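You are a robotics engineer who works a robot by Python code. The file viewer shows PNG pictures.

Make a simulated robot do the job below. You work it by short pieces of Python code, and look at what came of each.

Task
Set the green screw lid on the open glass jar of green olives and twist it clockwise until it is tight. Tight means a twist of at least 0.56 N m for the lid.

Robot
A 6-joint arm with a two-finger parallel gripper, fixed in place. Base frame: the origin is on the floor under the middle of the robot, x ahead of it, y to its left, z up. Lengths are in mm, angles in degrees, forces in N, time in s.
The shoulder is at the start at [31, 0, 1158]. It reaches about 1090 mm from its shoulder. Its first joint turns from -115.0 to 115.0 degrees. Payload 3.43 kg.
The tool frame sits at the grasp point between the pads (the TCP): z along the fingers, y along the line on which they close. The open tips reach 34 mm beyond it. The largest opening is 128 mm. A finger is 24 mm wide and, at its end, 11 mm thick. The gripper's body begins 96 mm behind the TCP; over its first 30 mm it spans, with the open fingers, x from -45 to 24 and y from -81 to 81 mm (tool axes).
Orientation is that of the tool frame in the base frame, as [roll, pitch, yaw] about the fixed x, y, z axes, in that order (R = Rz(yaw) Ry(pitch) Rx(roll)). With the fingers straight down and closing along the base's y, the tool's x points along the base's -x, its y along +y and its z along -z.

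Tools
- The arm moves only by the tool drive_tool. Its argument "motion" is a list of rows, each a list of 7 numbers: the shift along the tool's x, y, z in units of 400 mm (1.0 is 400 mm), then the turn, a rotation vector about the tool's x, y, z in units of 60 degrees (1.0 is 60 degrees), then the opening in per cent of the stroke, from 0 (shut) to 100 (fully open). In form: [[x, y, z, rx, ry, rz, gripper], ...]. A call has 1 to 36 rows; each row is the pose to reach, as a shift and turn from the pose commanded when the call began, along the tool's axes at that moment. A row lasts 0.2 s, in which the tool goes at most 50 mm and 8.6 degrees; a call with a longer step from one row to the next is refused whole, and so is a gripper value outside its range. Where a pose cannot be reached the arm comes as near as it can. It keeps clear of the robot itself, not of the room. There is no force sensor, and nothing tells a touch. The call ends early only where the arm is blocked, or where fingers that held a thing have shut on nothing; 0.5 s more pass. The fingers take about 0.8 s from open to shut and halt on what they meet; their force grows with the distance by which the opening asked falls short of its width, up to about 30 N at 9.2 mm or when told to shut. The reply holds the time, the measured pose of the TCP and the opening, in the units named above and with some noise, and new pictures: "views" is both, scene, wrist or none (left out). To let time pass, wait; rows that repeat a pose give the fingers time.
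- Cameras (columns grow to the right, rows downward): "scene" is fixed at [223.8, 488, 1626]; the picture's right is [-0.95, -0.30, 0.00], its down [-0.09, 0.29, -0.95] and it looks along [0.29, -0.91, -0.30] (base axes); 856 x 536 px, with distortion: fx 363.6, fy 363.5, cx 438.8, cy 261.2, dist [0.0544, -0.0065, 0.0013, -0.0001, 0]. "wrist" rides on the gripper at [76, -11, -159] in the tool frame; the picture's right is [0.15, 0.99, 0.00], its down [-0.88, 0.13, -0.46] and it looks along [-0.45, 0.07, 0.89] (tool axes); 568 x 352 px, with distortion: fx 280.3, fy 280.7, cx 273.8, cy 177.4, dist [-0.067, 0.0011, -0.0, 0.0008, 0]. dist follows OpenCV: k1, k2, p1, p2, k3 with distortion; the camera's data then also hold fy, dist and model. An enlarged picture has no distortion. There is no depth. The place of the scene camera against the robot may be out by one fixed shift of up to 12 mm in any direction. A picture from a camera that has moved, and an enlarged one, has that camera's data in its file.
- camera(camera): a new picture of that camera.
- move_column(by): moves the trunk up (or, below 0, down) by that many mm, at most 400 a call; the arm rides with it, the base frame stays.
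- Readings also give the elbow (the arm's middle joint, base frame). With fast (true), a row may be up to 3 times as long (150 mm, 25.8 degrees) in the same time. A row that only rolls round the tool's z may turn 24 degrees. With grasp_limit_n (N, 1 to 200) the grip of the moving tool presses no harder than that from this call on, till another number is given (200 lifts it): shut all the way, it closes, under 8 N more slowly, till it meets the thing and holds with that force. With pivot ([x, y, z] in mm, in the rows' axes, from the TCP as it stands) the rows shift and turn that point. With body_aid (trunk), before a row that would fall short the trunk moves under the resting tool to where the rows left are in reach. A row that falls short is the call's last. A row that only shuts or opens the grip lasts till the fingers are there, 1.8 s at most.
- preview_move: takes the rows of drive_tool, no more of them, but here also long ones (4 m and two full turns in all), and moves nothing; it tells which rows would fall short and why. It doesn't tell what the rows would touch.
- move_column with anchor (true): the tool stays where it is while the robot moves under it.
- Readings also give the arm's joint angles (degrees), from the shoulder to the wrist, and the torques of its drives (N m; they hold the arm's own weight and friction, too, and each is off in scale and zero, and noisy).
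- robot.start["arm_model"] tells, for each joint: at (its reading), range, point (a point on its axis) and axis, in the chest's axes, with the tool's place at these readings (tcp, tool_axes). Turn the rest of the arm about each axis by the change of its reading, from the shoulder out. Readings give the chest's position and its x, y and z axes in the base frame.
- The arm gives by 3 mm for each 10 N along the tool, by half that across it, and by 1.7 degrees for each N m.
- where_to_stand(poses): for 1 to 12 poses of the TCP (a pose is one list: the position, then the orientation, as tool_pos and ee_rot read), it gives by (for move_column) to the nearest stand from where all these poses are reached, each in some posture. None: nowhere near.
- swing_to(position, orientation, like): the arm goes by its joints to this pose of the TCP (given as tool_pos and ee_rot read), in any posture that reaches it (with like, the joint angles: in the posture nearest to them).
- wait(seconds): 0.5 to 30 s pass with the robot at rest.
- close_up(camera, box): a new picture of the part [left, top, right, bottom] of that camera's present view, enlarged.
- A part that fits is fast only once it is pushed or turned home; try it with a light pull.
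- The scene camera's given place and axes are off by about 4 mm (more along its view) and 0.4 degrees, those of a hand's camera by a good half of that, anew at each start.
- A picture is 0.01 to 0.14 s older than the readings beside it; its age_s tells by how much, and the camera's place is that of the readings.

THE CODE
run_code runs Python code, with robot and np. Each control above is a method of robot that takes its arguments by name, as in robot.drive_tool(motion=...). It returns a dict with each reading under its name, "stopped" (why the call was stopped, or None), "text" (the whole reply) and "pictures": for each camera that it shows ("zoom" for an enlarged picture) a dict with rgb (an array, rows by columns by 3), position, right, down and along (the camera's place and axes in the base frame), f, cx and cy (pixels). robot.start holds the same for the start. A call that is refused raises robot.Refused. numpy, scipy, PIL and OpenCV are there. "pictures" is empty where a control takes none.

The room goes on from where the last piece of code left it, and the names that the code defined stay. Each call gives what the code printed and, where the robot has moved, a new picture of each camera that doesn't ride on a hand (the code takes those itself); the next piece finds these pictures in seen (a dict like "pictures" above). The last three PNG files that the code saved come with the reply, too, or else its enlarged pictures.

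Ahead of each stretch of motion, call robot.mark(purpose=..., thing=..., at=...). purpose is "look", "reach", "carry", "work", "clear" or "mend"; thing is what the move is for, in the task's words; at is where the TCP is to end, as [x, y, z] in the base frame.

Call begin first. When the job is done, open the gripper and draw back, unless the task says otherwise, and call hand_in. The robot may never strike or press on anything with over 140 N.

Request:
begin()

```text
The code runs in /workdir/runs/start0.
time: 0.0
tool_pos: [447.3, -349.1, 1272.7]
ee_rot: [-180.0, 0.0, -180.0]
finger_gap: 128.1
joint angles: [39.9, 11.4, 0.0, 89.3, 0.0, 79.3, -39.9]
joint torques: [0.34, -28.75, -0.41, -13.26, -0.1, -0.01, -0.07]
elbow: [123.3, -78.1, 1561.8]
trunk travel left (down, up): [-673.0, 117.0]
chest position: [30.2, -0.7, 1157.4]
chest axes: [[1.0, 0.0, 0.0], [0.0, 1.0, 0.0], [0.0, 0.0, 1.0]]
at 0 s; pictures: scene
```

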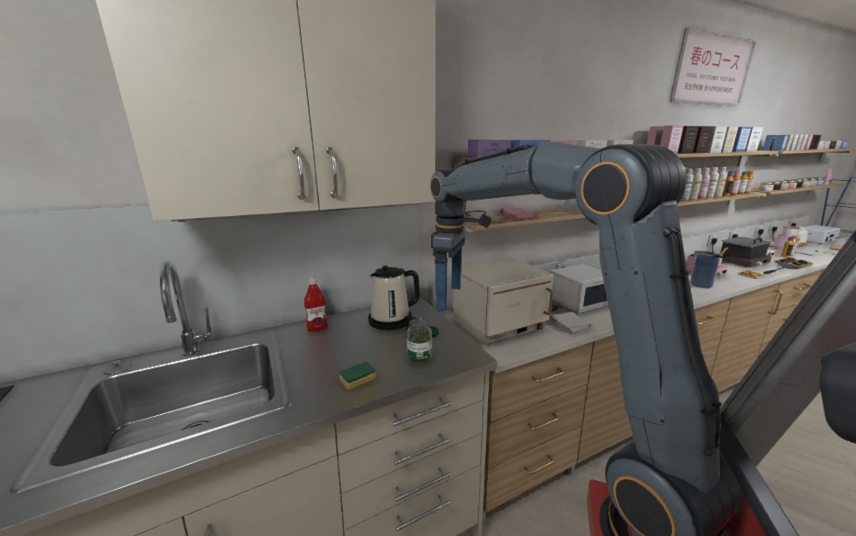

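```python
from PIL import Image
print(robot.start.keys())
print(robot.start['arm_model'])
r=robot.close_up(camera='scene',box=[370,290,470,380])
z1=r['pictures']['zoom']; Image.fromarray(z1['rgb']).save('z1.png')
print({k:v for k,v in z1.items() if k!='rgb'}, z1['rgb'].shape)
r=robot.camera(camera='wrist')
w0=r['pictures']['wrist']; Image.fromarray(w0['rgb']).save('w0.png')
print({k:v for k,v in w0.items() if k!='rgb'})
print(r['text'])
print({k:v for k,v in robot.start['pictures']['scene'].items() if k!='rgb'})
```

```text
dict_keys(['stopped', 'text', 'time', 'tool_pos', 'ee_rot', 'finger_gap', 'joint angles', 'joint torques', 'elbow', 'trunk travel left (down, up)', 'chest position', 'chest axes', 'pictures', 'arm_model'])
{'at': [39.88, 11.39, 0.0, 89.32, 0.0, 79.29, -39.88], 'range': [[-112.0, 112.0], [-18.0, 155.0], [0.0, 0.0], [2.0, 147.0], [-164.0, 164.0], [-115.0, 115.0], [-172.0, 172.0]], 'point': [[0.0, 0.1, -99.9], [0.0, 0.1, 0.1], [19.1, -15.9, 123.6], [94.5, -78.9, 403.7], [201.7, -168.5, 419.1], [417.1, -348.4, 366.0], [417.1, -348.4, 296.0]], 'axis': [[0.0, 0.0, -1.0], [0.6412, 0.7674, 0.0], [0.0, 0.0, 0.0], [0.6412, 0.7674, 0.0], [0.754, -0.63, -0.1858], [0.6412, 0.7674, -0.0001], [0.0, -0.0001, -1.0]], 'slides': [False, False, False, False, False, False, False], 'tcp': [417.1, -348.4, 115.0], 'tool_axes': [[-1.0, 0.0, 0.0], [0.0, 1.0, -0.0001], [0.0, -0.0001, -1.0]]}
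{'position': array([ 223.8,  488. , 1626. ]), 'right': array([-0.9536, -0.3011,  0.    ]), 'down': array([-0.0908,  0.2874, -0.9535]), 'along': array([ 0.2871, -0.9092, -0.3014]), 'f': 2184.5, 'cx': 540.3, 'cy': -172.6, 'age_s': 0.081} (537, 856, 3)
{'position': array([ 372.2, -358.9, 1433.1]), 'right': array([-0.1463,  0.9892,  0.0014]), 'down': array([0.8804, 0.1295, 0.4562]), 'along': array([ 0.4511,  0.068 , -0.8898]), 'f': 280.3, 'cx': 273.8, 'cy': 177.4, 'fy': 280.7, 'dist': array([-0.067 ,  0.0011, -0.    ,  0.0008,  0.    ]), 'model': 'radial', 'age_s': 0.03}
taken
{'position': array([ 223.8,  488. , 1626. ]), 'right': array([-0.9536, -0.3011,  0.    ]), 'down': array([-0.0908,  0.2874, -0.9535]), 'along': array([ 0.2871, -0.9092, -0.3014]), 'f': 363.6, 'cx': 438.8, 'cy': 261.2, 'fy': 363.5, 'dist': array([ 0.0544, -0.0065,  0.0013, -0.0001,  0.    ]), 'model': 'radial', 'age_s': 0.081}
at 0 s; pictures: z1.png, w0.png
```

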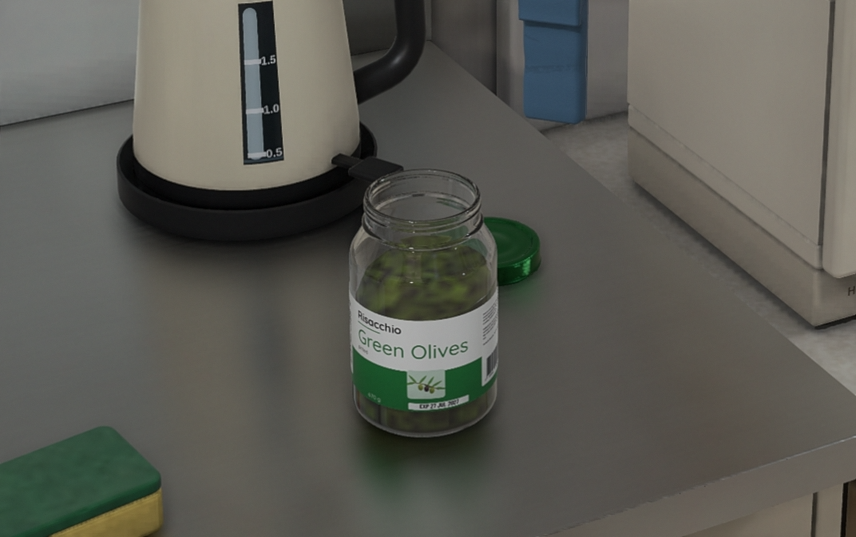

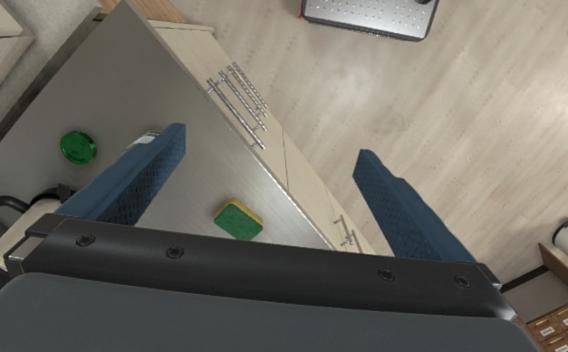

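```python
import cv2
from scipy.spatial.transform import Rotation as Rot
def zoom(cam,box,name):
    p=robot.close_up(camera=cam,box=box)['pictures']['zoom']; Image.fromarray(p['rgb']).save(name); return p
def Kof(p): return np.array([[p['f'],0,p['cx']],[0,p.get('fy',p['f']),p['cy']],[0,0,1.]])
def Rof(p): return np.array([p['right'],p['down'],p['along']])
def ray(p,u,v):
    d=p.get('dist',None)
    x=cv2.undistortPoints(np.array([[[u,v]]],float),Kof(p),None if d is None else np.array(d,float))[0,0]
    w=Rof(p).T@np.array([x[0],x[1],1.]); return np.array(p['position'],float),w/np.linalg.norm(w)
def proj(p,X):
    X=np.atleast_2d(np.array(X,float)); c=(X-p['position'])@Rof(p).T
    d=p.get('dist',None)
    return cv2.projectPoints(c,np.zeros(3),np.zeros(3),Kof(p),None if d is None else np.array(d,float))[0][:,0]
def tri(*rs):
    A=np.zeros((3,3));b=np.zeros(3)
    for o,d in rs:
        M=np.eye(3)-np.outer(d,d);A+=M;b+=M@o
    X=np.linalg.solve(A,b)
    return X,[np.linalg.norm(np.cross(X-o,d)) for o,d in rs]
def onz(p,u,v,z):
    o,d=ray(p,u,v); return o+d*(z-o[2])/d[2]
zs=zoom('scene',[385,310,465,370],'zs.png')
zw=zoom('wrist',[45,110,175,190],'zw.png')
zw2=zoom('wrist',[0,0,284,260],'zw2.png')
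print(zs['rgb'].shape,zw['rgb'].shape,zw2['rgb'].shape)
```

```text
(537, 856, 3) (351, 568, 3) (351, 568, 3)
at 0 s; pictures: zs.png, zw.png, zw2.png
```

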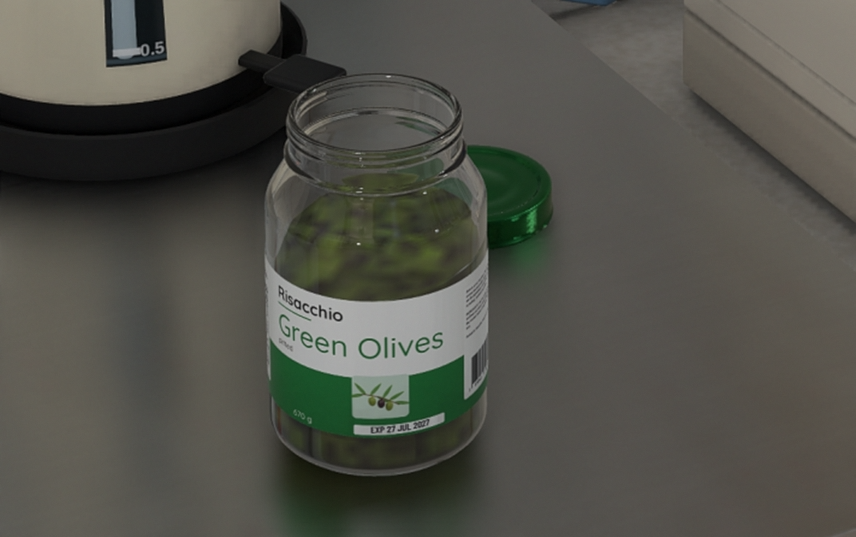

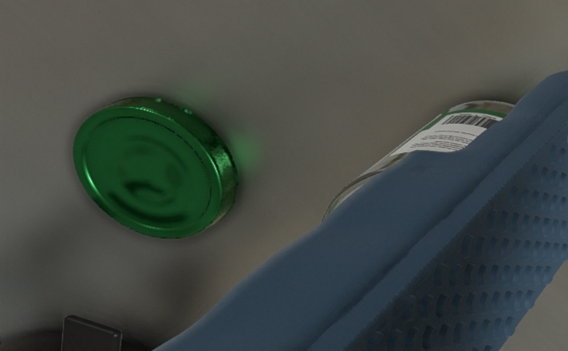

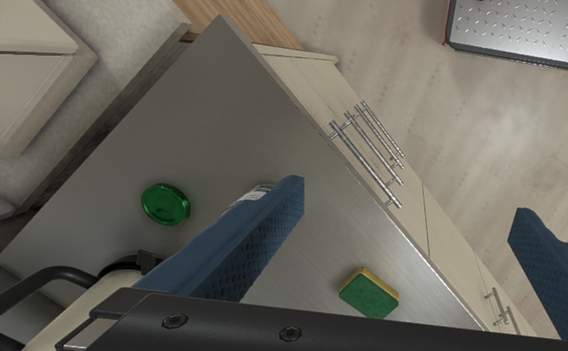

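```python
print('lid',tri(ray(zs,481,180),ray(zw,148,173)))
zc=zoom('scene',[440,330,520,390],'zc.png')
zsp=zoom('scene',[325,350,395,395],'zsp.png')
zwp=zoom('wrist',[195,190,285,245],'zwp.png')
print('kettle switch',tri(ray(zs,345,70),ray(zw,67,316)),tri(ray(zs,300,92),ray(zw,122,331)))
```

```text
lid (array([ 625.41158739, -710.22760386,  942.89194315]), [np.float64(9.27497982710761), np.float64(9.274979827107385)])
kettle switch (array([ 701.96530092, -751.83094281,  961.0851297 ]), [np.float64(11.870043581610215), np.float64(11.87004358161042)]) (array([ 713.12933854, -731.44078742,  956.5742136 ]), [np.float64(14.617530094484863), np.float64(14.617530094484914)])
at 0 s; pictures: zc.png, zsp.png, zwp.png
```

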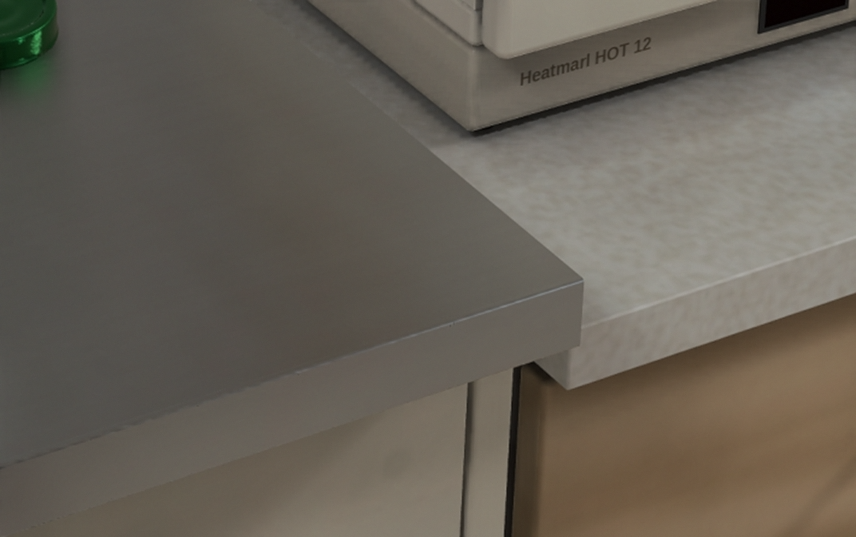

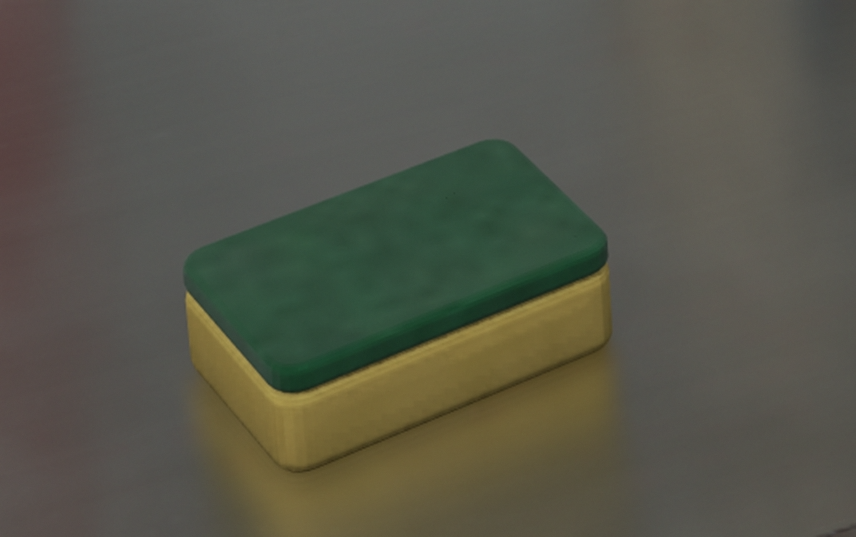

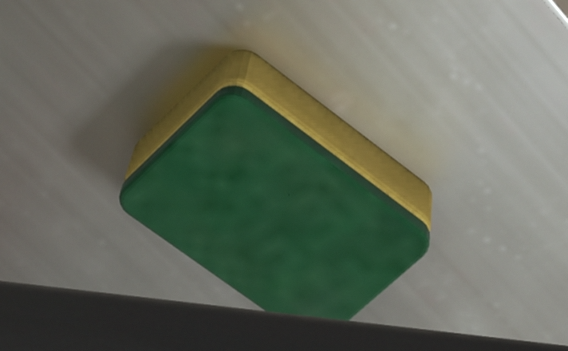

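```python
pairs={'corner':((zc,583,280),(zw2,220,14)),
'sp1':((zsp,604,236),(zwp,235,92)),
'sp2':((zsp,283,370),(zwp,425,239)),
'sp3':((zsp,497,141),(zwp,123,200)),
'sp1b':((zsp,609,340),(zwp,246,50)),
'sp2b':((zsp,293,470),(zwp,430,189)),
'lid':((zs,481,180),(zw,148,173))}
for k,(a,b) in pairs.items():
    ra,rb=ray(*a),ray(*b)
    X,e=tri(ra,rb)
    pa=ra[0]+ra[1]*((X-ra[0])@ra[1]); pb=rb[0]+rb[1]*((X-rb[0])@rb[1])
    print(k,X.round(1),(pb-pa).round(1),pb.round(1))
for z in (900,920,930): print(z,onz(zs,380,423,z), onz(zs,375,117,z+150))
```

```text
corner [ 353.8 -598.9  932.5] [-11.3  -2.6   1.8] [ 348.1 -600.2  933.3]
sp1 [ 703.7 -397.5  950.7] [-18.7  -1.1 -12.2] [ 694.4 -398.   944.5]
sp2 [ 758.6 -327.7  944.7] [-17.6  -0.6 -13.5] [ 749.8 -328.   938. ]
sp3 [ 754.9 -432.6  947.2] [-17.3  -0.6 -13. ] [ 746.3 -432.9  940.7]
sp1b [ 705.  -397.5  919.6] [-16.9  -1.  -10.5] [ 696.6 -398.   914.4]
sp2b [ 757.6 -326.9  916.2] [-17.8  -0.8 -12.8] [ 748.7 -327.3  909.8]
lid [ 625.4 -710.2  942.9] [-17.   -1.8  -7.2] [ 616.9 -711.1  939.3]
900 [ 635.67451821 -587.37408253  900.        ] [ 625.68799765 -561.84830519 1050.        ]
920 [ 624.32811275 -557.74945216  920.        ] [ 611.73355329 -525.39523904 1070.        ]
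930 [ 618.65491002 -542.93713697  930.        ] [ 604.75633111 -507.16870596 1080.        ]
at 0 s; pictures: none, as the robot has not moved
```

```python
zf=zoom('scene',[410,240,490,320],'zf.png')
def Rtool(az,tilt,roll=0):
    # az: azimuth of the tool's -x (0 = base +x); tilt: fingers lean outward along az
    R0=Rot.from_euler('xyz',[-180,0,-180],degrees=True)
    return Rot.from_euler('z',az,degrees=True)*Rot.from_euler('y',-tilt,degrees=True)*R0*Rot.from_euler('z',roll,degrees=True)
def eul(R): return R.as_euler('xyz',degrees=True).round(2).tolist()
print(Rtool(-50,20).as_matrix().round(2))
for t in (0,10,15,20,25,30):
    try:
        r=robot.where_to_stand(poses=[[617,-711,950]+eul(Rtool(-50.5,t))]); print(t,r['text'])
    except Exception as e: print(t,e)
r=robot.where_to_stand(poses=[[610,-555,1080]+eul(Rtool(-44,0))]); print(r['text'])
T=np.array(robot.start['tool_pos'])
for sy in (-1,1):
    for sx in (-12,12):
        for yy in (64,75):
            print(sy,sx,yy,proj(zf,T+[sx,sy*yy,-34]).round(1), proj(w0,T+[sx,sy*yy,-34]).round(1))
```

```text
[[-0.6   0.77  0.22]
 [ 0.72  0.64 -0.26]
 [-0.34 -0.   -0.94]]
0 by: None
10 by: None
15 by: None
20 by: None
25 by: None
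30 by: -100.0
by: None
-1 -12 64 [[523.3 365.6]] [[185.3 121. ]]
-1 -12 75 [[529.7 355.7]] [[169.9 118.9]]
-1 12 64 [[466.5 358.7]] [[185. 152.]]
-1 12 75 [[473.3 349. ]] [[170.4 150.1]]
1 -12 64 [[439.  497.1]] [[359.5 145.6]]
1 -12 75 [[430.7 510.1]] [[373.6 147.7]]
1 12 64 [[375.3 488.4]] [[350.8 174.3]]
1 12 75 [[366.3 501.1]] [[364.3 176.1]]
at 0 s; pictures: scene, zf.png
```

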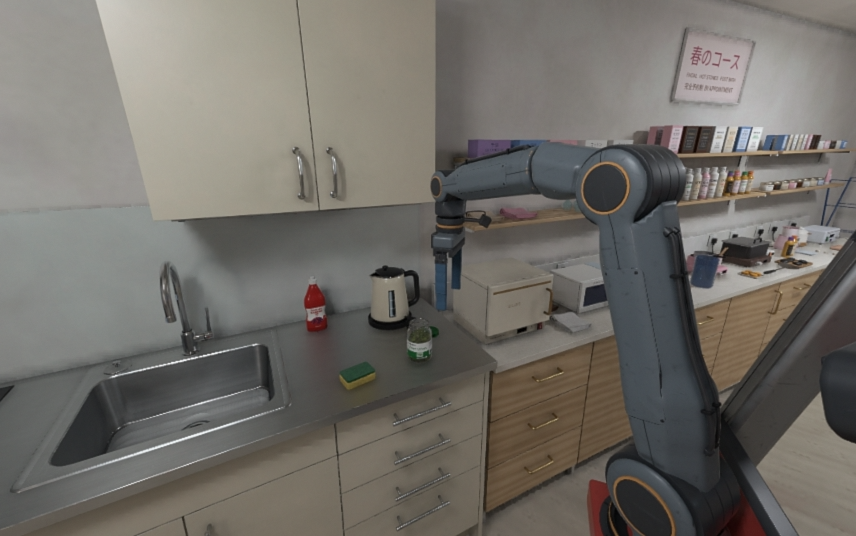

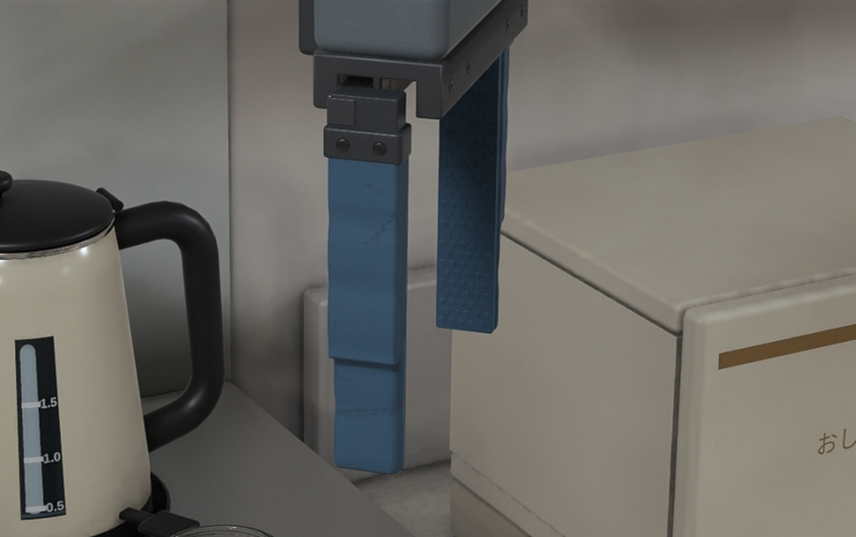

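```python
from scipy.optimize import least_squares
def corr(p,x):
    q=dict(p); R=Rot.from_rotvec(np.radians(x[3:6])).as_matrix()
    q['position']=np.array(p['position'])+x[:3]
    for k in ('right','down','along'): q[k]=R@np.array(p[k])
    return q
fing=[(T+[-12,-64,-34],(494,333)),(T+[12,-64,-34],(436,327)),(T+[12,73,-34],(335,467)),(T+[-12,73,-34],(398,475))]
def res(x):
    r=list(x[:3]/8)+list(x[3:6]/0.3)
    for X,uv in fing: r+=list((proj(corr(zf,x),X)[0]-uv)/3)
    for k,(a,b) in pairs.items():
        ra,rb=ray(corr(a[0],x),*a[1:]),ray(*b)
        n=np.cross(ra[1],rb[1]);n/=np.linalg.norm(n)
        r.append((ra[0]-rb[0])@n/4)
    return r
s=least_squares(res,np.zeros(6));xs=s.x;print(xs.round(2),np.round(s.fun,1))
for k,(a,b) in pairs.items():
    X,e=tri(ray(corr(a[0],xs),*a[1:]),ray(*b));print(k,X.round(1),round(e[0],1))
zsc=corr(zs,xs)
def circ(c,r,n=90):
    a=np.linspace(0,2*np.pi,n,endpoint=False); return np.array(c)+np.c_[r*np.cos(a),r*np.sin(a),0*a]
for z in (895,900,905,910): print(z,onz(zsc,380,423,z))
Image.fromarray(cv2.resize(zs['rgb'][50:500,230:600],None,fx=2.4,fy=2.4,interpolation=cv2.INTER_CUBIC)).save('a.png')
```

```text
[-7.6  -3.47 -7.77  0.25  0.35 -0.15] [-0.9 -0.4 -1.   0.8  1.2 -0.5 -0.2  0.5  0.1  0.2 -0.2 -0.6  0.2 -0.2
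 -0.2  0.6  0.6  0.3  0.   0.5 -0.3]
corner [ 346.7 -611.8  909.5] 0.3
sp1 [ 697.6 -398.2  941.9] 1.3
sp2 [ 751.7 -327.9  937.3] 1.1
sp3 [ 748.3 -433.2  939. ] 0.6
sp1b [ 699.  -398.3  910.5] 0.0
sp2b [ 750.8 -327.2  908.4] 1.0
lid [ 623.  -720.8  925.5] 0.7
895 [ 615.2657978 -574.108645   895.       ]
900 [ 612.50688807 -566.78982923  900.        ]
905 [ 609.74797833 -559.47101346  905.        ]
910 [ 606.9890686  -552.15219769  910.        ]
at 0 s; pictures: a.png
```

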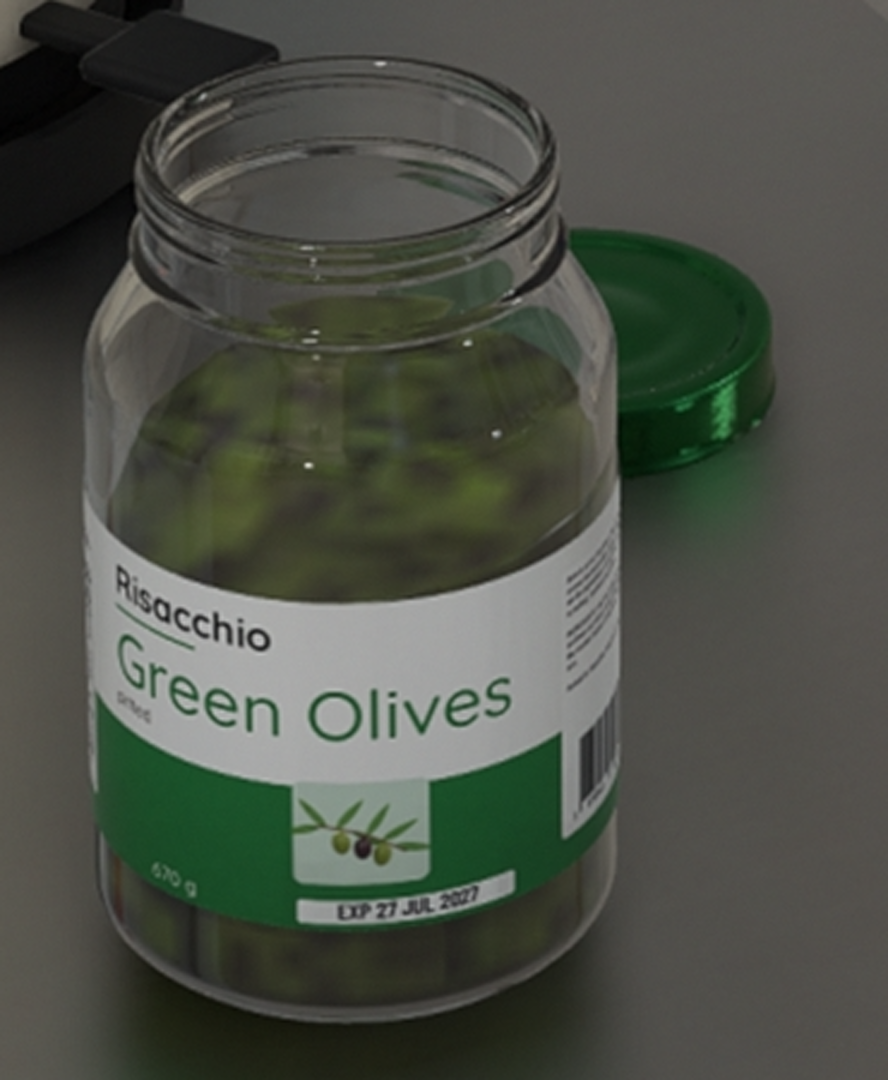

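```python
def a2z(u,v): return (230+(u+.5)/2.4-.5,50+(v+.5)/2.4-.5)
def dcirc(p,c,r,pts):
    P=proj(p,circ(c,r,720)); return [np.min(np.linalg.norm(P-q,axis=1)) for q in pts]
top=[a2z(*q) for q in [(140,160),(556,148),(350,57),(340,251),(200,90),(500,83),(200,226),(490,220)]]
bot=[a2z(*q) for q in [(360,1023),(200,987),(520,980),(130,935),(595,915)]]
def rs(x): return dcirc(zsc,[x[0],x[1],x[2]],x[3],top)+dcirc(zsc,[x[0],x[1],911],x[4],bot)
s=least_squares(rs,[607,-553,1055,33,42],diff_step=1e-3);print(s.x,s.fun.round(1))
lp=[(73,150),(100,111),(150,113),(200,146),(222,196),(205,228),(165,237),(110,213),(85,183)]
s2=least_squares(lambda x:dcirc(zw,[x[0],x[1],924],x[2],lp),[623,-721,36],diff_step=1e-3);print(s2.x,s2.fun.round(1))
for z in (1050,1070,1090,1110):
  for t in (0,5,10):
    r=robot.where_to_stand(poses=[[607,-553,z]+eul(Rtool(-44,t))]); print('jar',z,t,r['text'])
for t in (26,28,30,32,35,40,45):
    r=robot.where_to_stand(poses=[[615,-711,945]+eul(Rtool(-50.5,t))]); print(t,r['text'])
```

```text
[ 608.09361532 -554.72399038 1041.88416273   32.44173101   39.13089469] [0.9 0.5 0.5 0.4 0.3 0.9 0.5 1.4 1.5 1.3 0.8 0.1 0.7]
[ 625.04547179 -721.88354397   33.64800711] [1.7 1.2 1.6 1.5 1.2 1.  0.1 1.2 1.6]
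jar 1050 0 by: None
jar 1050 5 by: 0.0
jar 1050 10 by: 0.0
jar 1070 0 by: None
jar 1070 5 by: 0.0
jar 1070 10 by: 0.0
jar 1090 0 by: None
jar 1090 5 by: 0.0
jar 1090 10 by: 0.0
jar 1110 0 by: None
jar 1110 5 by: None
jar 1110 10 by: 0.0
26 by: -100.0
28 by: -100.0
30 by: -100.0
32 by: -100.0
35 by: -100.0
40 by: -100.0
45 by: -100.0
at 0 s; pictures: scene
```

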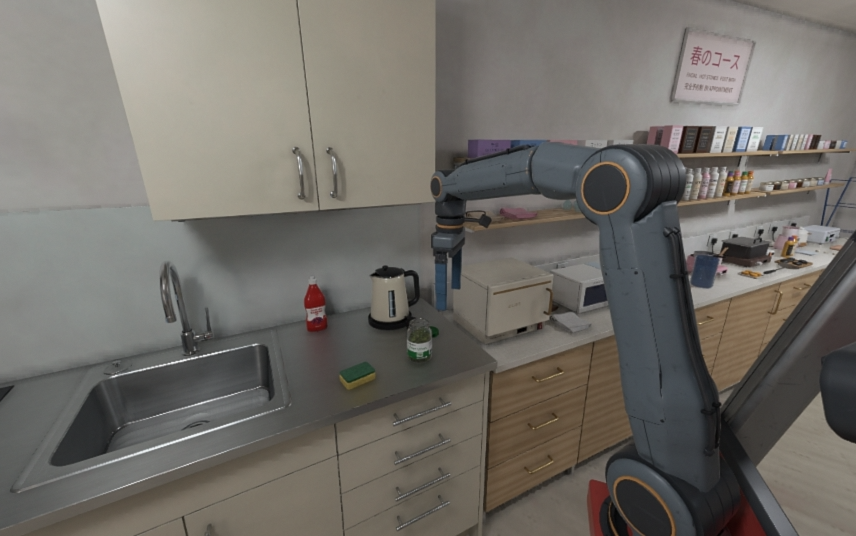

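```python
cmdP=np.array([447.3,-349.1,1272.5]); cmdR=Rtool(0,0)
def row(P,R,g,P0=None,R0=None):
    P0=cmdP if P0 is None else P0; R0=cmdR if R0 is None else R0
    return [float(v) for v in list(R0.inv().apply(np.array(P,float)-P0)/400)+list((R0.inv()*R).as_rotvec(degrees=True)/60)+[g]]
am=robot.start['arm_model']
def fk(q,chest):
    P=np.array(am['tcp']);R=Rot.from_matrix(np.array(am['tool_axes']).T)
    pts=[np.array(p) for p in am['point']]
    for i in range(6,-1,-1):
        if i==2: continue
        a=np.array(am['axis'][i]);a=a/np.linalg.norm(a)
        Ri=Rot.from_rotvec(a*np.radians(q[i]-am['at'][i]));o=np.array(am['point'][i])
        P=o+Ri.apply(P-o);R=Ri*R
        for j in range(i+1,7): pts[j]=o+Ri.apply(pts[j]-o)
    return P+chest,R,np.array(pts)+chest
def ik(P,R,chest,q0=None):
    q0=np.array(am['at'] if q0 is None else q0,float)
    def f(q):
        p,r,_=fk(q,chest);return np.r_[p-P,(r*R.inv()).as_rotvec(degrees=True)*5,q[2]]
    s=least_squares(f,q0);return s.x,np.abs(s.fun).max()
ch0=np.array(robot.start['chest position'])
for P,R in [([608,-555,1060],Rtool(-44,0)),([608,-555,1100],Rtool(-44,0)),([608,-555,1130],Rtool(-44,0))]+[([615,-711,945],Rtool(-50.5,t)) for t in (15,20,25,30)]:
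    print(P,eul(R),ik(np.array(P),R,ch0))
    print(robot.preview_move(motion=[row(P,R,100)])['text'])
```

```text
[608, -555, 1060] [-180.0, 0.0, 136.0] (array([4.38176803e+01, 5.85866303e+01, 1.52346631e-22, 4.11250247e+01,
       4.45980800e-03, 8.02920187e+01, 1.81467511e-01]), np.float64(2.2737367544323206e-13))
every row is in reach
[608, -555, 1100] [-180.0, 0.0, 136.0] (array([ 4.38176803e+01,  5.82684089e+01, -1.04270006e-21,  3.62953195e+01,
        4.37772401e-03,  8.54399453e+01,  1.81357901e-01]), np.float64(9.094947017729282e-13))
every row is in reach
[608, -555, 1130] [-180.0, 0.0, 136.0] (array([ 4.38176803e+01,  5.88888708e+01, -1.70419438e-21,  3.10346505e+01,
        4.29556244e-03,  9.00801524e+01,  1.81253132e-01]), np.float64(1.0868461686186492e-10))
every row is in reach
[615, -711, 945] [-180.0, 15.0, 129.5] (array([ 5.05433515e+01,  8.24928346e+01, -1.11542576e-15,  1.11662424e+01,
        1.65977103e-02,  7.01929025e+01, -4.62664885e-02]), np.float64(5.2321618286716784))
would fall short: row 1 (row 1: the arm is stretched; short by 17.0 mm and 2.0 degrees; no clear posture reaches the last pose from here; it does with the tool turned by [-3.0, -29.0, 5.0] degrees about the base axes; with body_aid the robot looks for a place from which the rows are in reach)
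[615, -711, 945] [-180.0, 20.0, 129.5] (array([ 5.05444498e+01,  7.42562497e+01,  1.70996373e-21,  2.82816660e+01,
        2.29218850e-02,  5.74657649e+01, -5.19432382e-02]), np.float64(6.707523425575346e-12))
every row is in reach
[615, -711, 945] [-180.0, 25.0, 129.5] (array([ 5.05455647e+01,  6.80881424e+01,  4.77217259e-26,  4.17158820e+01,
        3.21841045e-02,  4.51996596e+01, -6.07259191e-02]), np.float64(4.547473508864641e-13))
every row is in reach
[615, -711, 945] [-180.0, 30.0, 129.5] (array([ 5.05466887e+01,  6.43732383e+01, -1.11056655e-25,  5.05510989e+01,
        4.57928370e-02,  3.50793516e+01, -7.38609878e-02]), np.float64(3.410605131648481e-13))
every row is in reach
at 0 s; pictures: scene
```

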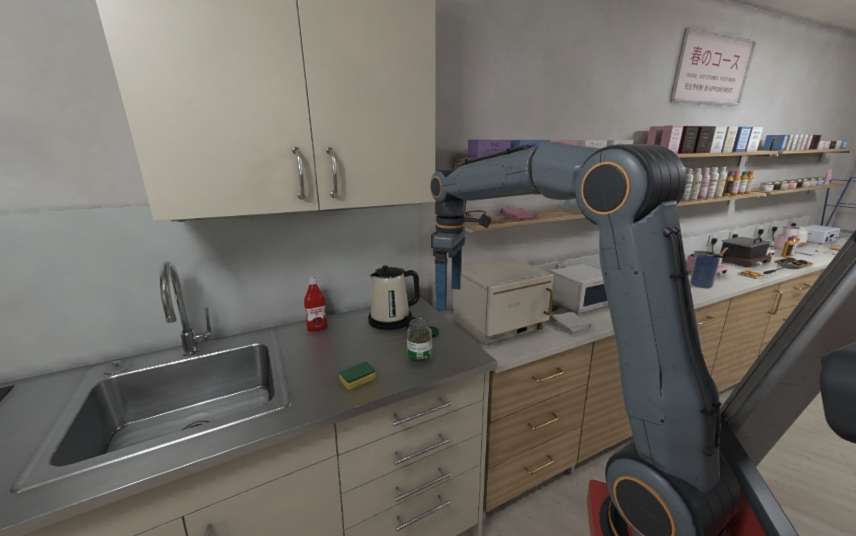

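```python
S=corr(seen['scene'],xs)
e0=onz(S,497,362,909);e1=onz(S,200,462,909);e2=onz(S,420,296,909)
print(e0,e1,e2)
d=(e1-e0)/np.linalg.norm(e1-e0);n=np.array([d[1],-d[0],0]);print(d,n,(e2-e0)@n)
for dep in (230,280,330):
    o,dd=ray(S,435,202);t=((e0+n*dep-o)@n)/(dd@n);print(dep,o+t*dd,(o+t*dd-e0)@d)
zk=zoom('scene',[360,255,450,345],'zk.png')
zkw=zoom('wrist',[0,160,120,260],'zkw.png')
zh=zoom('scene',[410,160,520,270],'zh.png')
```

```text
[ 346.6642745  -607.87021798  909.        ] [942.87123854  -5.11121801 909.        ] [  791.20890156 -1055.92436671   909.        ]
[0.70323213 0.71096032 0.        ] [ 0.71096032 -0.70323213  0.        ] 631.1396620045718
230 [ 594.51432083 -684.35769608 1431.40725242] 119.91655337451141
280 [ 611.85281684 -737.9289365  1422.84502022] 94.02251460622504
330 [ 629.19131285 -791.50017692 1414.28278802] 68.1284758379387
at 0 s; pictures: zk.png, zkw.png, zh.png
```

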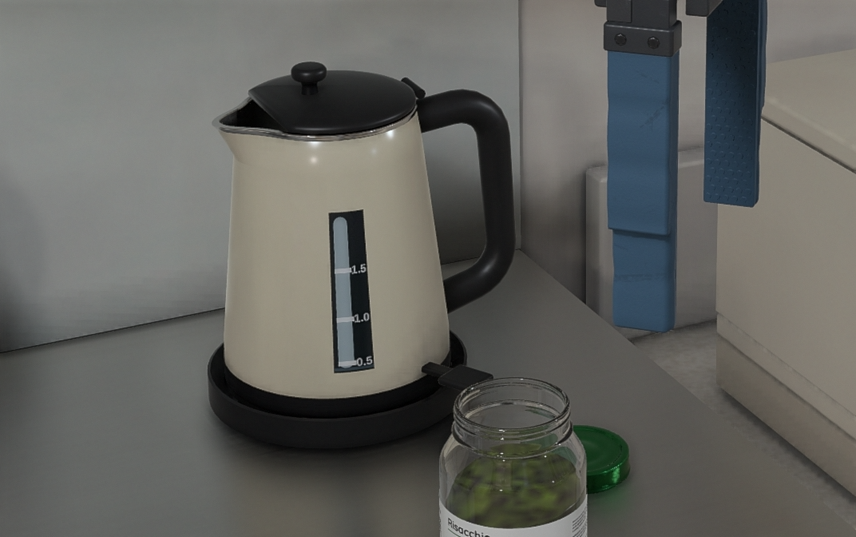

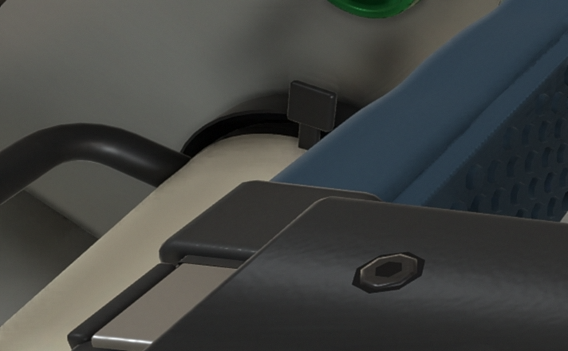

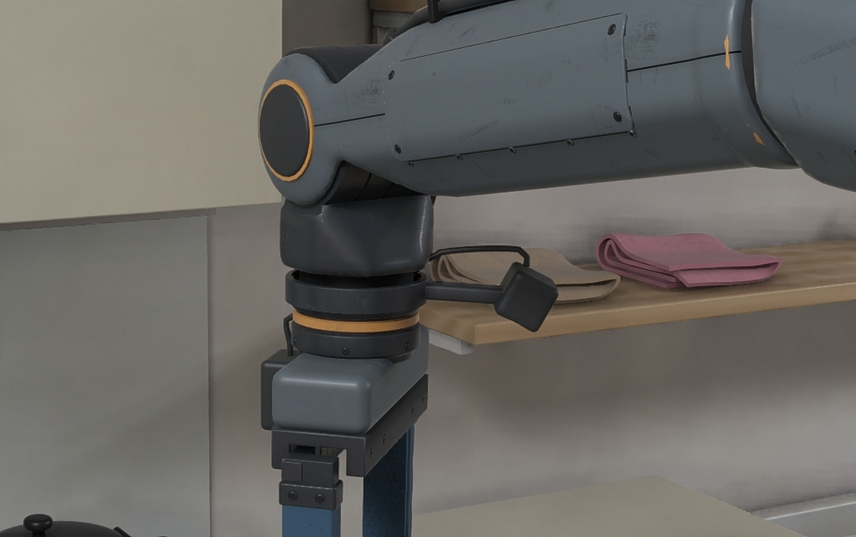

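```python
from scipy.spatial.transform import Slerp
from scipy.interpolate import CubicSpline
R_start=Rtool(0,0)
camT=dict(pos=R_start.inv().apply(w0['position']-T),**{k:R_start.inv().apply(w0[k]) for k in ('right','down','along')})
def wcam(P,R):
    q={k:v for k,v in w0.items() if k!='rgb'}
    q['position']=np.array(P)+R.apply(camT['pos'])
    for k in ('right','down','along'): q[k]=R.apply(camT[k])
    return q
jar=np.array([608,-555,1042.]);lid=np.array([624,-721.5,924.])
def handpts(g):
    pts=[]
    for sy in(-1,1):
        for x in(-12,12):
            for z in np.linspace(-96,34,12):
                for y in (g/2,g/2+(11 if z>0 else 22)): pts.append([x,sy*y,z])
    for x in(-45,-10,24):
        for y in np.linspace(-85,85,12):
            for z in(-96,-126): pts.append([x,y,z])
    for dx in(-22,22):
        for dy in(-22,22):
            for dz in (-25,12): pts.append([80+dx,-11+dy,-159+dz])
    return np.array(pts,float)
def clear_jar(P,R,g):
    X=np.array(P)+R.apply(handpts(g));dr=np.maximum(np.linalg.norm(X[:,:2]-jar[:2],axis=1)-44,0);dz=np.maximum(X[:,2]-1044,0)
    return np.hypot(dr,dz).min()
for P,az,t in [([500,-470,1200],-35,9),([520,-510,1180],-40,12),([540,-560,1150],-45,15),([592,-686,1010],-47,22),([612,-708,945],-47,22)]:
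    R=Rtool(az,t);c=wcam(P,R);print(P,proj(c,[jar,jar-[0,0,133],lid]).round(0).tolist(),round(clear_jar(P,R,92)),ik(np.array(P),R,ch0)[0].round(1))
```

```text
[500, -470, 1200] [[255.0, 185.0], [261.0, 138.0], [188.0, 183.0]] 149 [ 45.6  24.3   0.   81.6   1.8  65.3 -11.2]
[520, -510, 1180] [[282.0, 164.0], [283.0, 115.0], [208.0, 170.0]] 112 [46.6 29.1 -0.  77.2  1.6 61.7 -7.2]
[540, -560, 1150] [[319.0, 140.0], [311.0, 86.0], [230.0, 155.0]] 70 [47.9 35.6 -0.  71.2  0.9 58.2 -3.3]
[592, -686, 1010] [[555.0, 117.0], [438.0, 1.0], [269.0, 136.0]] 22 [51.1 59.1 -0.  49.6  2.  49.4 -5.1]
[612, -708, 945] [[667.0, 200.0], [516.0, -18.0], [269.0, 164.0]] 10 [51.  70.  -0.  37.2  1.9 50.9 -4.9]
at 0 s; pictures: none, as the robot has not moved
```

```python
for az in (-47,-40,-35,-30,-25):
  for t in (20,22,24):
    R=Rtool(az,t);tip=np.array([lid[0],lid[1],914.]);P=tip-R.apply([3,0,34])
    q,e=ik(P,R,ch0);q2,e2=ik(P+[0,0,40],R,ch0)
    print(az,t,P.round(1),round(clear_jar(P,R,92)),q.round(1),round(e,2),q2[3].round(1))
print(tri(ray(corr(zk,xs),492,376),ray(zkw,291,82)),tri(ray(corr(zk,xs),463,389),ray(zkw,336,94)))
```

```text
-47 20 [ 618.  -715.1  947. ] 21 [50.9 77.   0.  22.5  1.5 60.5 -4.4] 0.0 19.0
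-47 22 [ 617.2 -714.2  946.6] 16 [51.  72.6  0.  31.7  1.8 53.7 -4.8] 0.0 30.1
-47 24 [ 616.4 -713.4  946.3] 11 [51.  69.8 -0.  37.9  2.2 48.4 -5.1] 0.0 36.7
-40 20 [ 617.3 -715.8  947. ] 17 [ 51.7  78.2   0.   20.1   4.5  62.1 -13.1] 0.0 14.7
-40 22 [ 616.4 -715.1  946.6] 13 [ 51.8  73.3  -0.   30.3   5.4  54.9 -14.1] 0.0 28.6
-40 24 [ 615.5 -714.4  946.3] 8 [ 52.   70.4   0.   36.7   6.4  49.5 -15.1] 0.0 35.5
-35 20 [ 616.8 -716.4  947. ] 17 [ 52.2  80.7   0.   15.1   6.4  65.2 -19. ] 0.0 11.2
-35 22 [ 615.8 -715.8  946.6] 13 [ 52.4  74.3  -0.   28.4   7.7  56.5 -20.5] 0.0 26.4
-35 24 [ 614.9 -715.1  946.3] 9 [ 52.6  71.2   0.   35.1   9.1  51.1 -21.9] 0.0 33.9
-30 20 [ 616.4 -717.1  947. ] 17 [ 52.8  82.7  -0.   11.2   8.2  67.5 -24.7] 1.09 11.2
-30 22 [ 615.4 -716.5  946.6] 15 [ 53.   75.9  -0.   25.2   9.9  58.9 -26.6] 0.0 22.8
-30 24 [ 614.4 -716.   946.3] 12 [ 53.3  72.4  -0.   32.7  11.6  53.2 -28.4] 0.0 31.4
-25 20 [ 616.  -717.8  947. ] 19 [ 53.3  82.8  -0.   11.2  10.   68.  -30.5] 2.77 11.2
-25 22 [ 615.  -717.3  946.6] 17 [ 53.6  78.6   0.   19.8  11.7  62.5 -32.2] 0.0 14.7
-25 24 [ 614.  -716.8  946.3] 17 [ 53.9  74.1  -0.   29.3  13.7  56.1 -34.5] 0.0 27.7
(array([ 700.09288156, -761.91667353,  945.10597986]), [np.float64(0.7618447530158392), np.float64(0.7618447530157233)]) (array([ 709.60864852, -738.81089731,  943.2076359 ]), [np.float64(3.6400230694928744), np.float64(3.640023069492678)])
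at 0 s; pictures: none, as the robot has not moved
```

```python
cmdG=100.
log=[]
def send(poses,views='none',**kw):
    global cmdP,cmdR,cmdG
    rows=[row(P,R,g) for P,R,g in poses]
    r=robot.drive_tool(motion=rows,**({} if views=='none' else {'views':views}),**kw)
    cmdP,cmdR,cmdG=np.array(poses[-1][0],float),poses[-1][1],poses[-1][2]
    log.append((cmdP.copy(),cmdR,r)); print(r['text']); print('stopped',r['stopped'],'cmd',cmdP.round(1),eul(cmdR))
    return r
def plan(wps,vmax=42,wmax=7.5,ease=True):
    W=[(cmdP,cmdR,cmdG)]+[(np.array(P,float),R,g) for P,R,g in wps]
    s=[0]
    for a,b in zip(W[:-1],W[1:]):
        s.append(s[-1]+max(np.linalg.norm(b[0]-a[0])/vmax,np.degrees((a[1].inv()*b[1]).magnitude())/wmax,1e-3))
    from scipy.interpolate import PchipInterpolator
    sp=PchipInterpolator(s,[w[0] for w in W]);sl=Slerp(s,Rot.concatenate([w[1] for w in W]))
    n=int(np.ceil(s[-1]))+(2 if ease else 0)
    v=np.ones(n)
    if ease and n>=4: v[0]=v[-1]=.35; v[1]=v[-2]=.75
    u=np.clip(np.cumsum(v)/v.sum()*s[-1],0,s[-1])
    return [(sp(t),sl(t),float(np.interp(t,s,[w[2] for w in W]))) for t in u]
robot.mark(purpose='reach',thing='green screw lid',at=[617,-714,947])
r=send(plan([([520,-510,1180],Rtool(-40,12),100)]),views='wrist')
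w1=r['pictures']['wrist'];Image.fromarray(w1['rgb']).save('w1.png');r1=r
w1j=zoom('wrist',[222,90,342,200],'w1j.png')
w1l=zoom('wrist',[160,140,256,200],'w1l.png')
```

```text
time: 2.1
tool_pos: [521.2, -510.4, 1180.8]
ee_rot: [179.7, 11.9, 140.0]
finger_gap: 128.1
joint angles: [46.8, 29.4, 0.0, 76.8, 1.9, 62.0, -7.5]
joint torques: [-0.28, -40.64, -0.14, -13.29, -0.12, -0.37, -0.14]
elbow: [197.9, -175.6, 1506.3]
joints allow a turn about the tool's z of: [180.0, -160.0]
trunk travel left (down, up): [-673.0, 117.0]
chest position: [30.1, -0.6, 1157.4]
chest axes: [[1.0, 0.0, 0.0], [0.0, 1.0, 0.0], [0.0, 0.0, 1.0]]
stopped None cmd [ 520. -510. 1180.] [-180.0, 12.0, 140.0]
at 2 s; pictures: scene, w1.png, w1j.png, w1l.png
```

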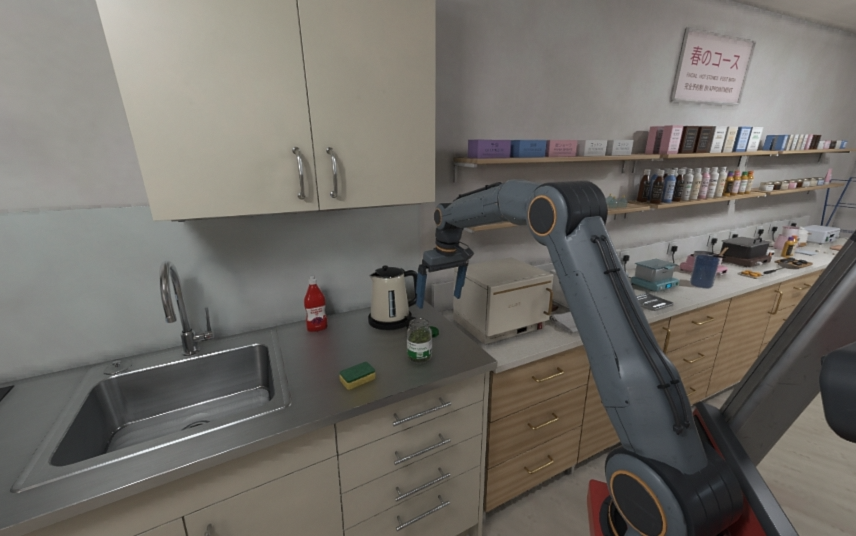

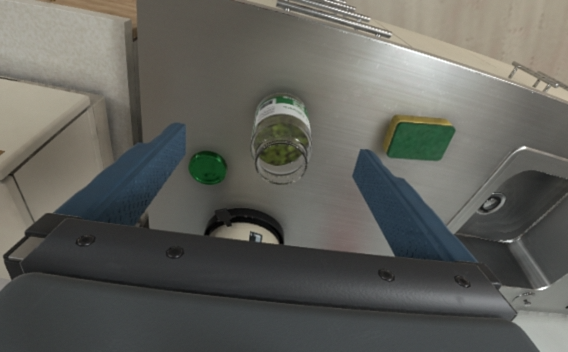

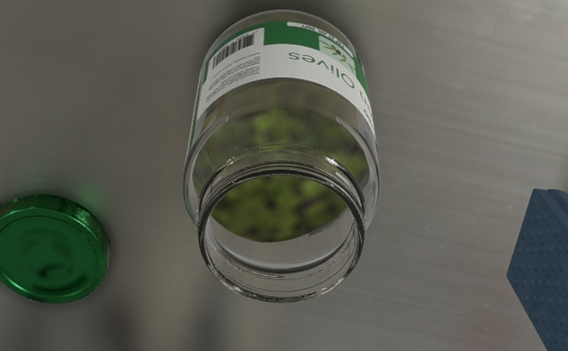

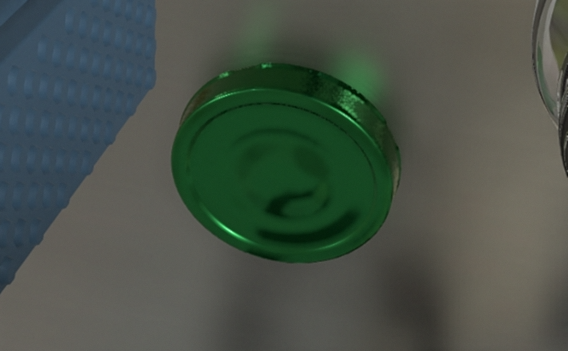

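```python
def overlay(p,circs,name,sc=2,pts=()):
    im=cv2.resize(p['rgb'],None,fx=sc,fy=sc,interpolation=cv2.INTER_CUBIC).copy()
    im=np.clip(255*(im/255.)**0.75,0,255).astype(np.uint8)
    for c,r in circs:
        for u,v in proj(p,circ(c,r,72)): cv2.circle(im,(int(round((u+.5)*sc-.5)),int(round((v+.5)*sc-.5))),1,(255,0,0),-1)
    for X in pts:
        u,v=proj(p,X)[0]; cv2.circle(im,(int(round((u+.5)*sc-.5)),int(round((v+.5)*sc-.5))),3,(255,255,0),-1)
    Image.fromarray(im).save(name)
w1m=zoom('wrist',[238,134,326,190],'w1m.png')
overlay(w1m,[(jar,32.4)],'o1.png')
overlay(w1l,[(lid,34),(lid-[0,0,15],34.5)],'o2.png')
zf1=zoom('scene',[400,255,480,320],'zf1.png')
def pose(r): return np.array(r['tool_pos']),Rot.from_euler('xyz',r['ee_rot'],degrees=True)
P,R=pose(r1)
overlay(corr(zf1,xs),[],'o3.png',sc=1,pts=[P+R.apply([x,y,34]) for x in(-12,12) for y in(-75,-64,64,75)])
print(w1m['position'],w1l['position'],w1j['position'],w1['position'])
```

```text
[ 430.2 -450.  1320.6] [ 430.2 -450.  1320.6] [ 430.2 -450.  1320.6] [ 430.2 -450.  1320.6]
at 2 s; pictures: o2.png, zf1.png, o3.png
```

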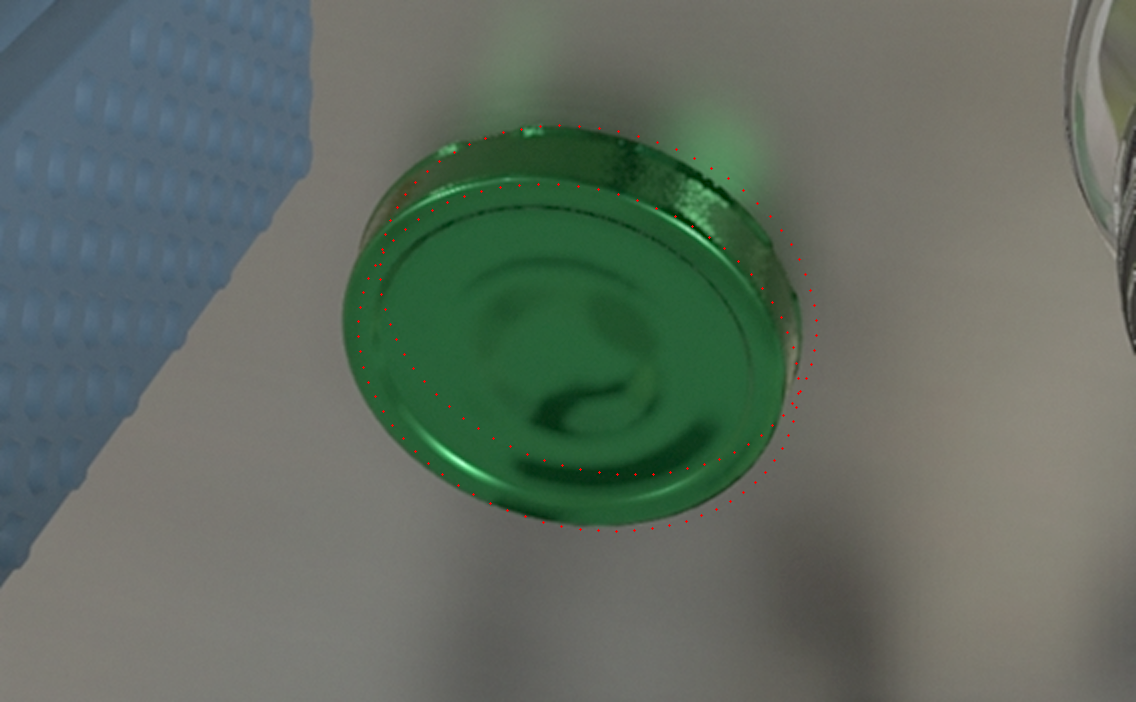

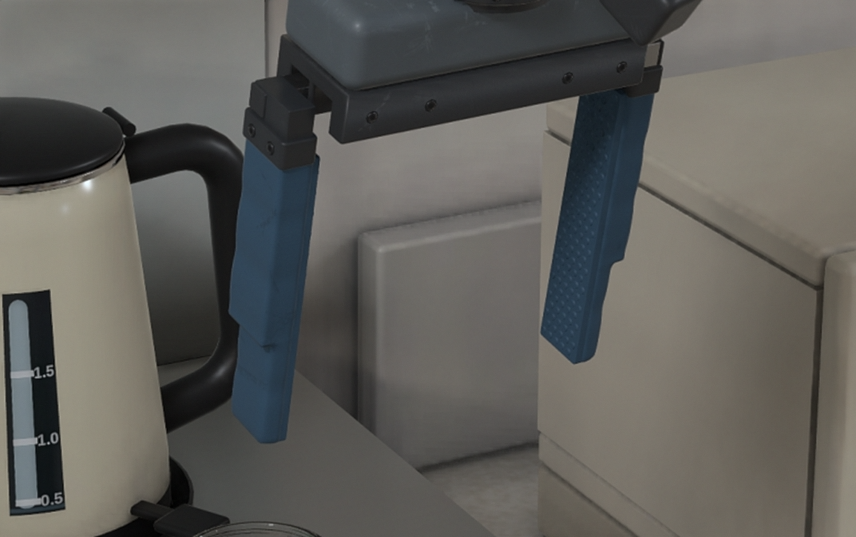

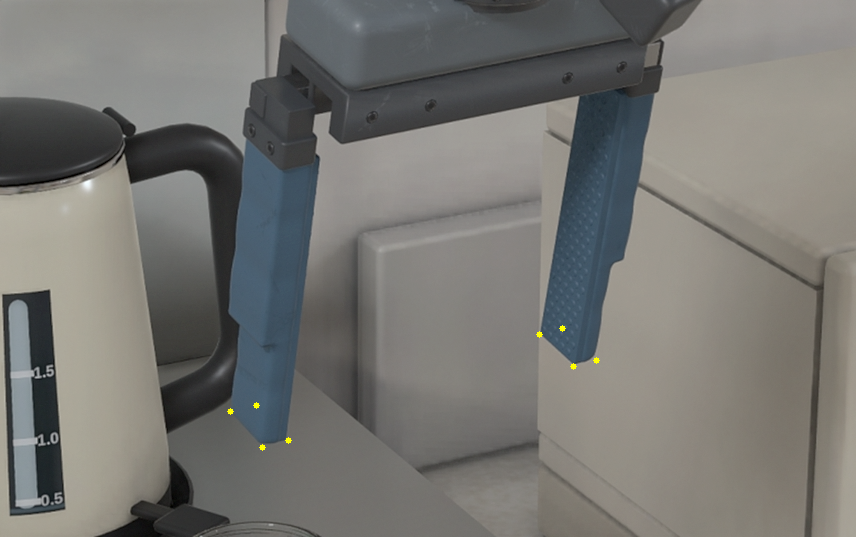

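View /workdir/runs/start0/o1.png

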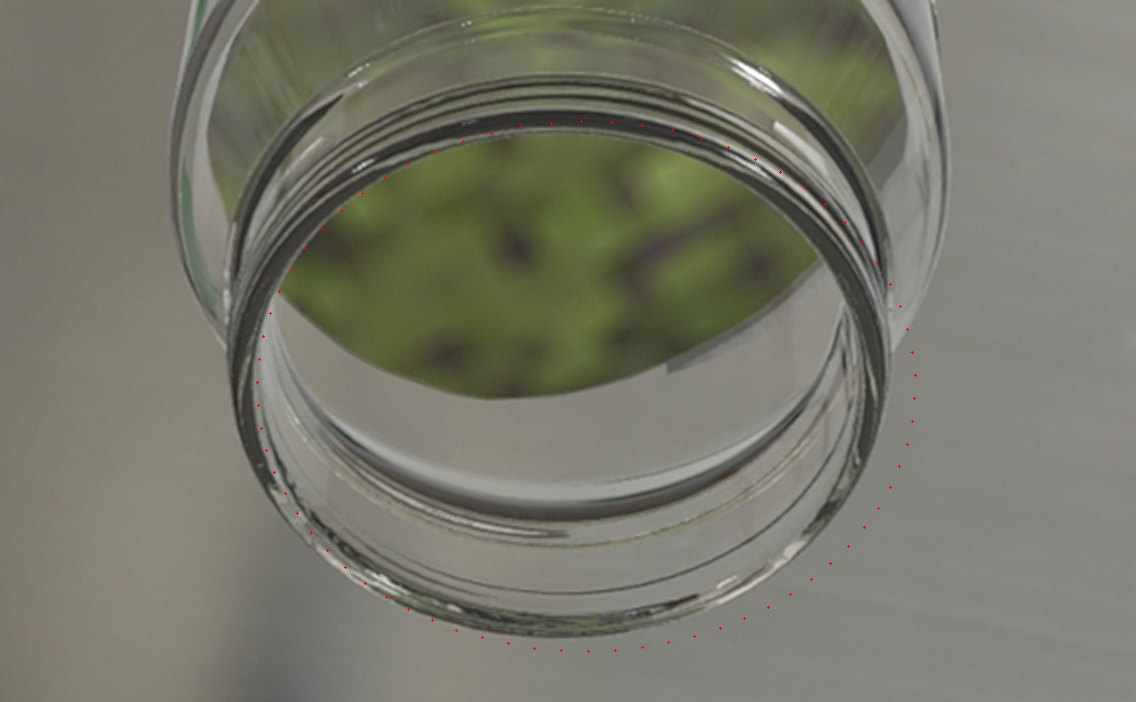

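```python
wfl=zoom('wrist',[140,105,228,160],'wfl.png');wfr=zoom('wrist',[320,135,408,190],'wfr.png')
tp=[P+R.apply([x,y,34]) for x in(-12,12) for y in(-75,-64,64,75)]
overlay(wfl,[],'o1b.png',sc=2,pts=tp);overlay(wfr,[],'o2b.png',sc=2,pts=tp)
print(wfl['f'],wfr['f'])
```

```text
1742.1 1759.9
at 2 s; pictures: wfr.png, o1b.png, o2b.png
```

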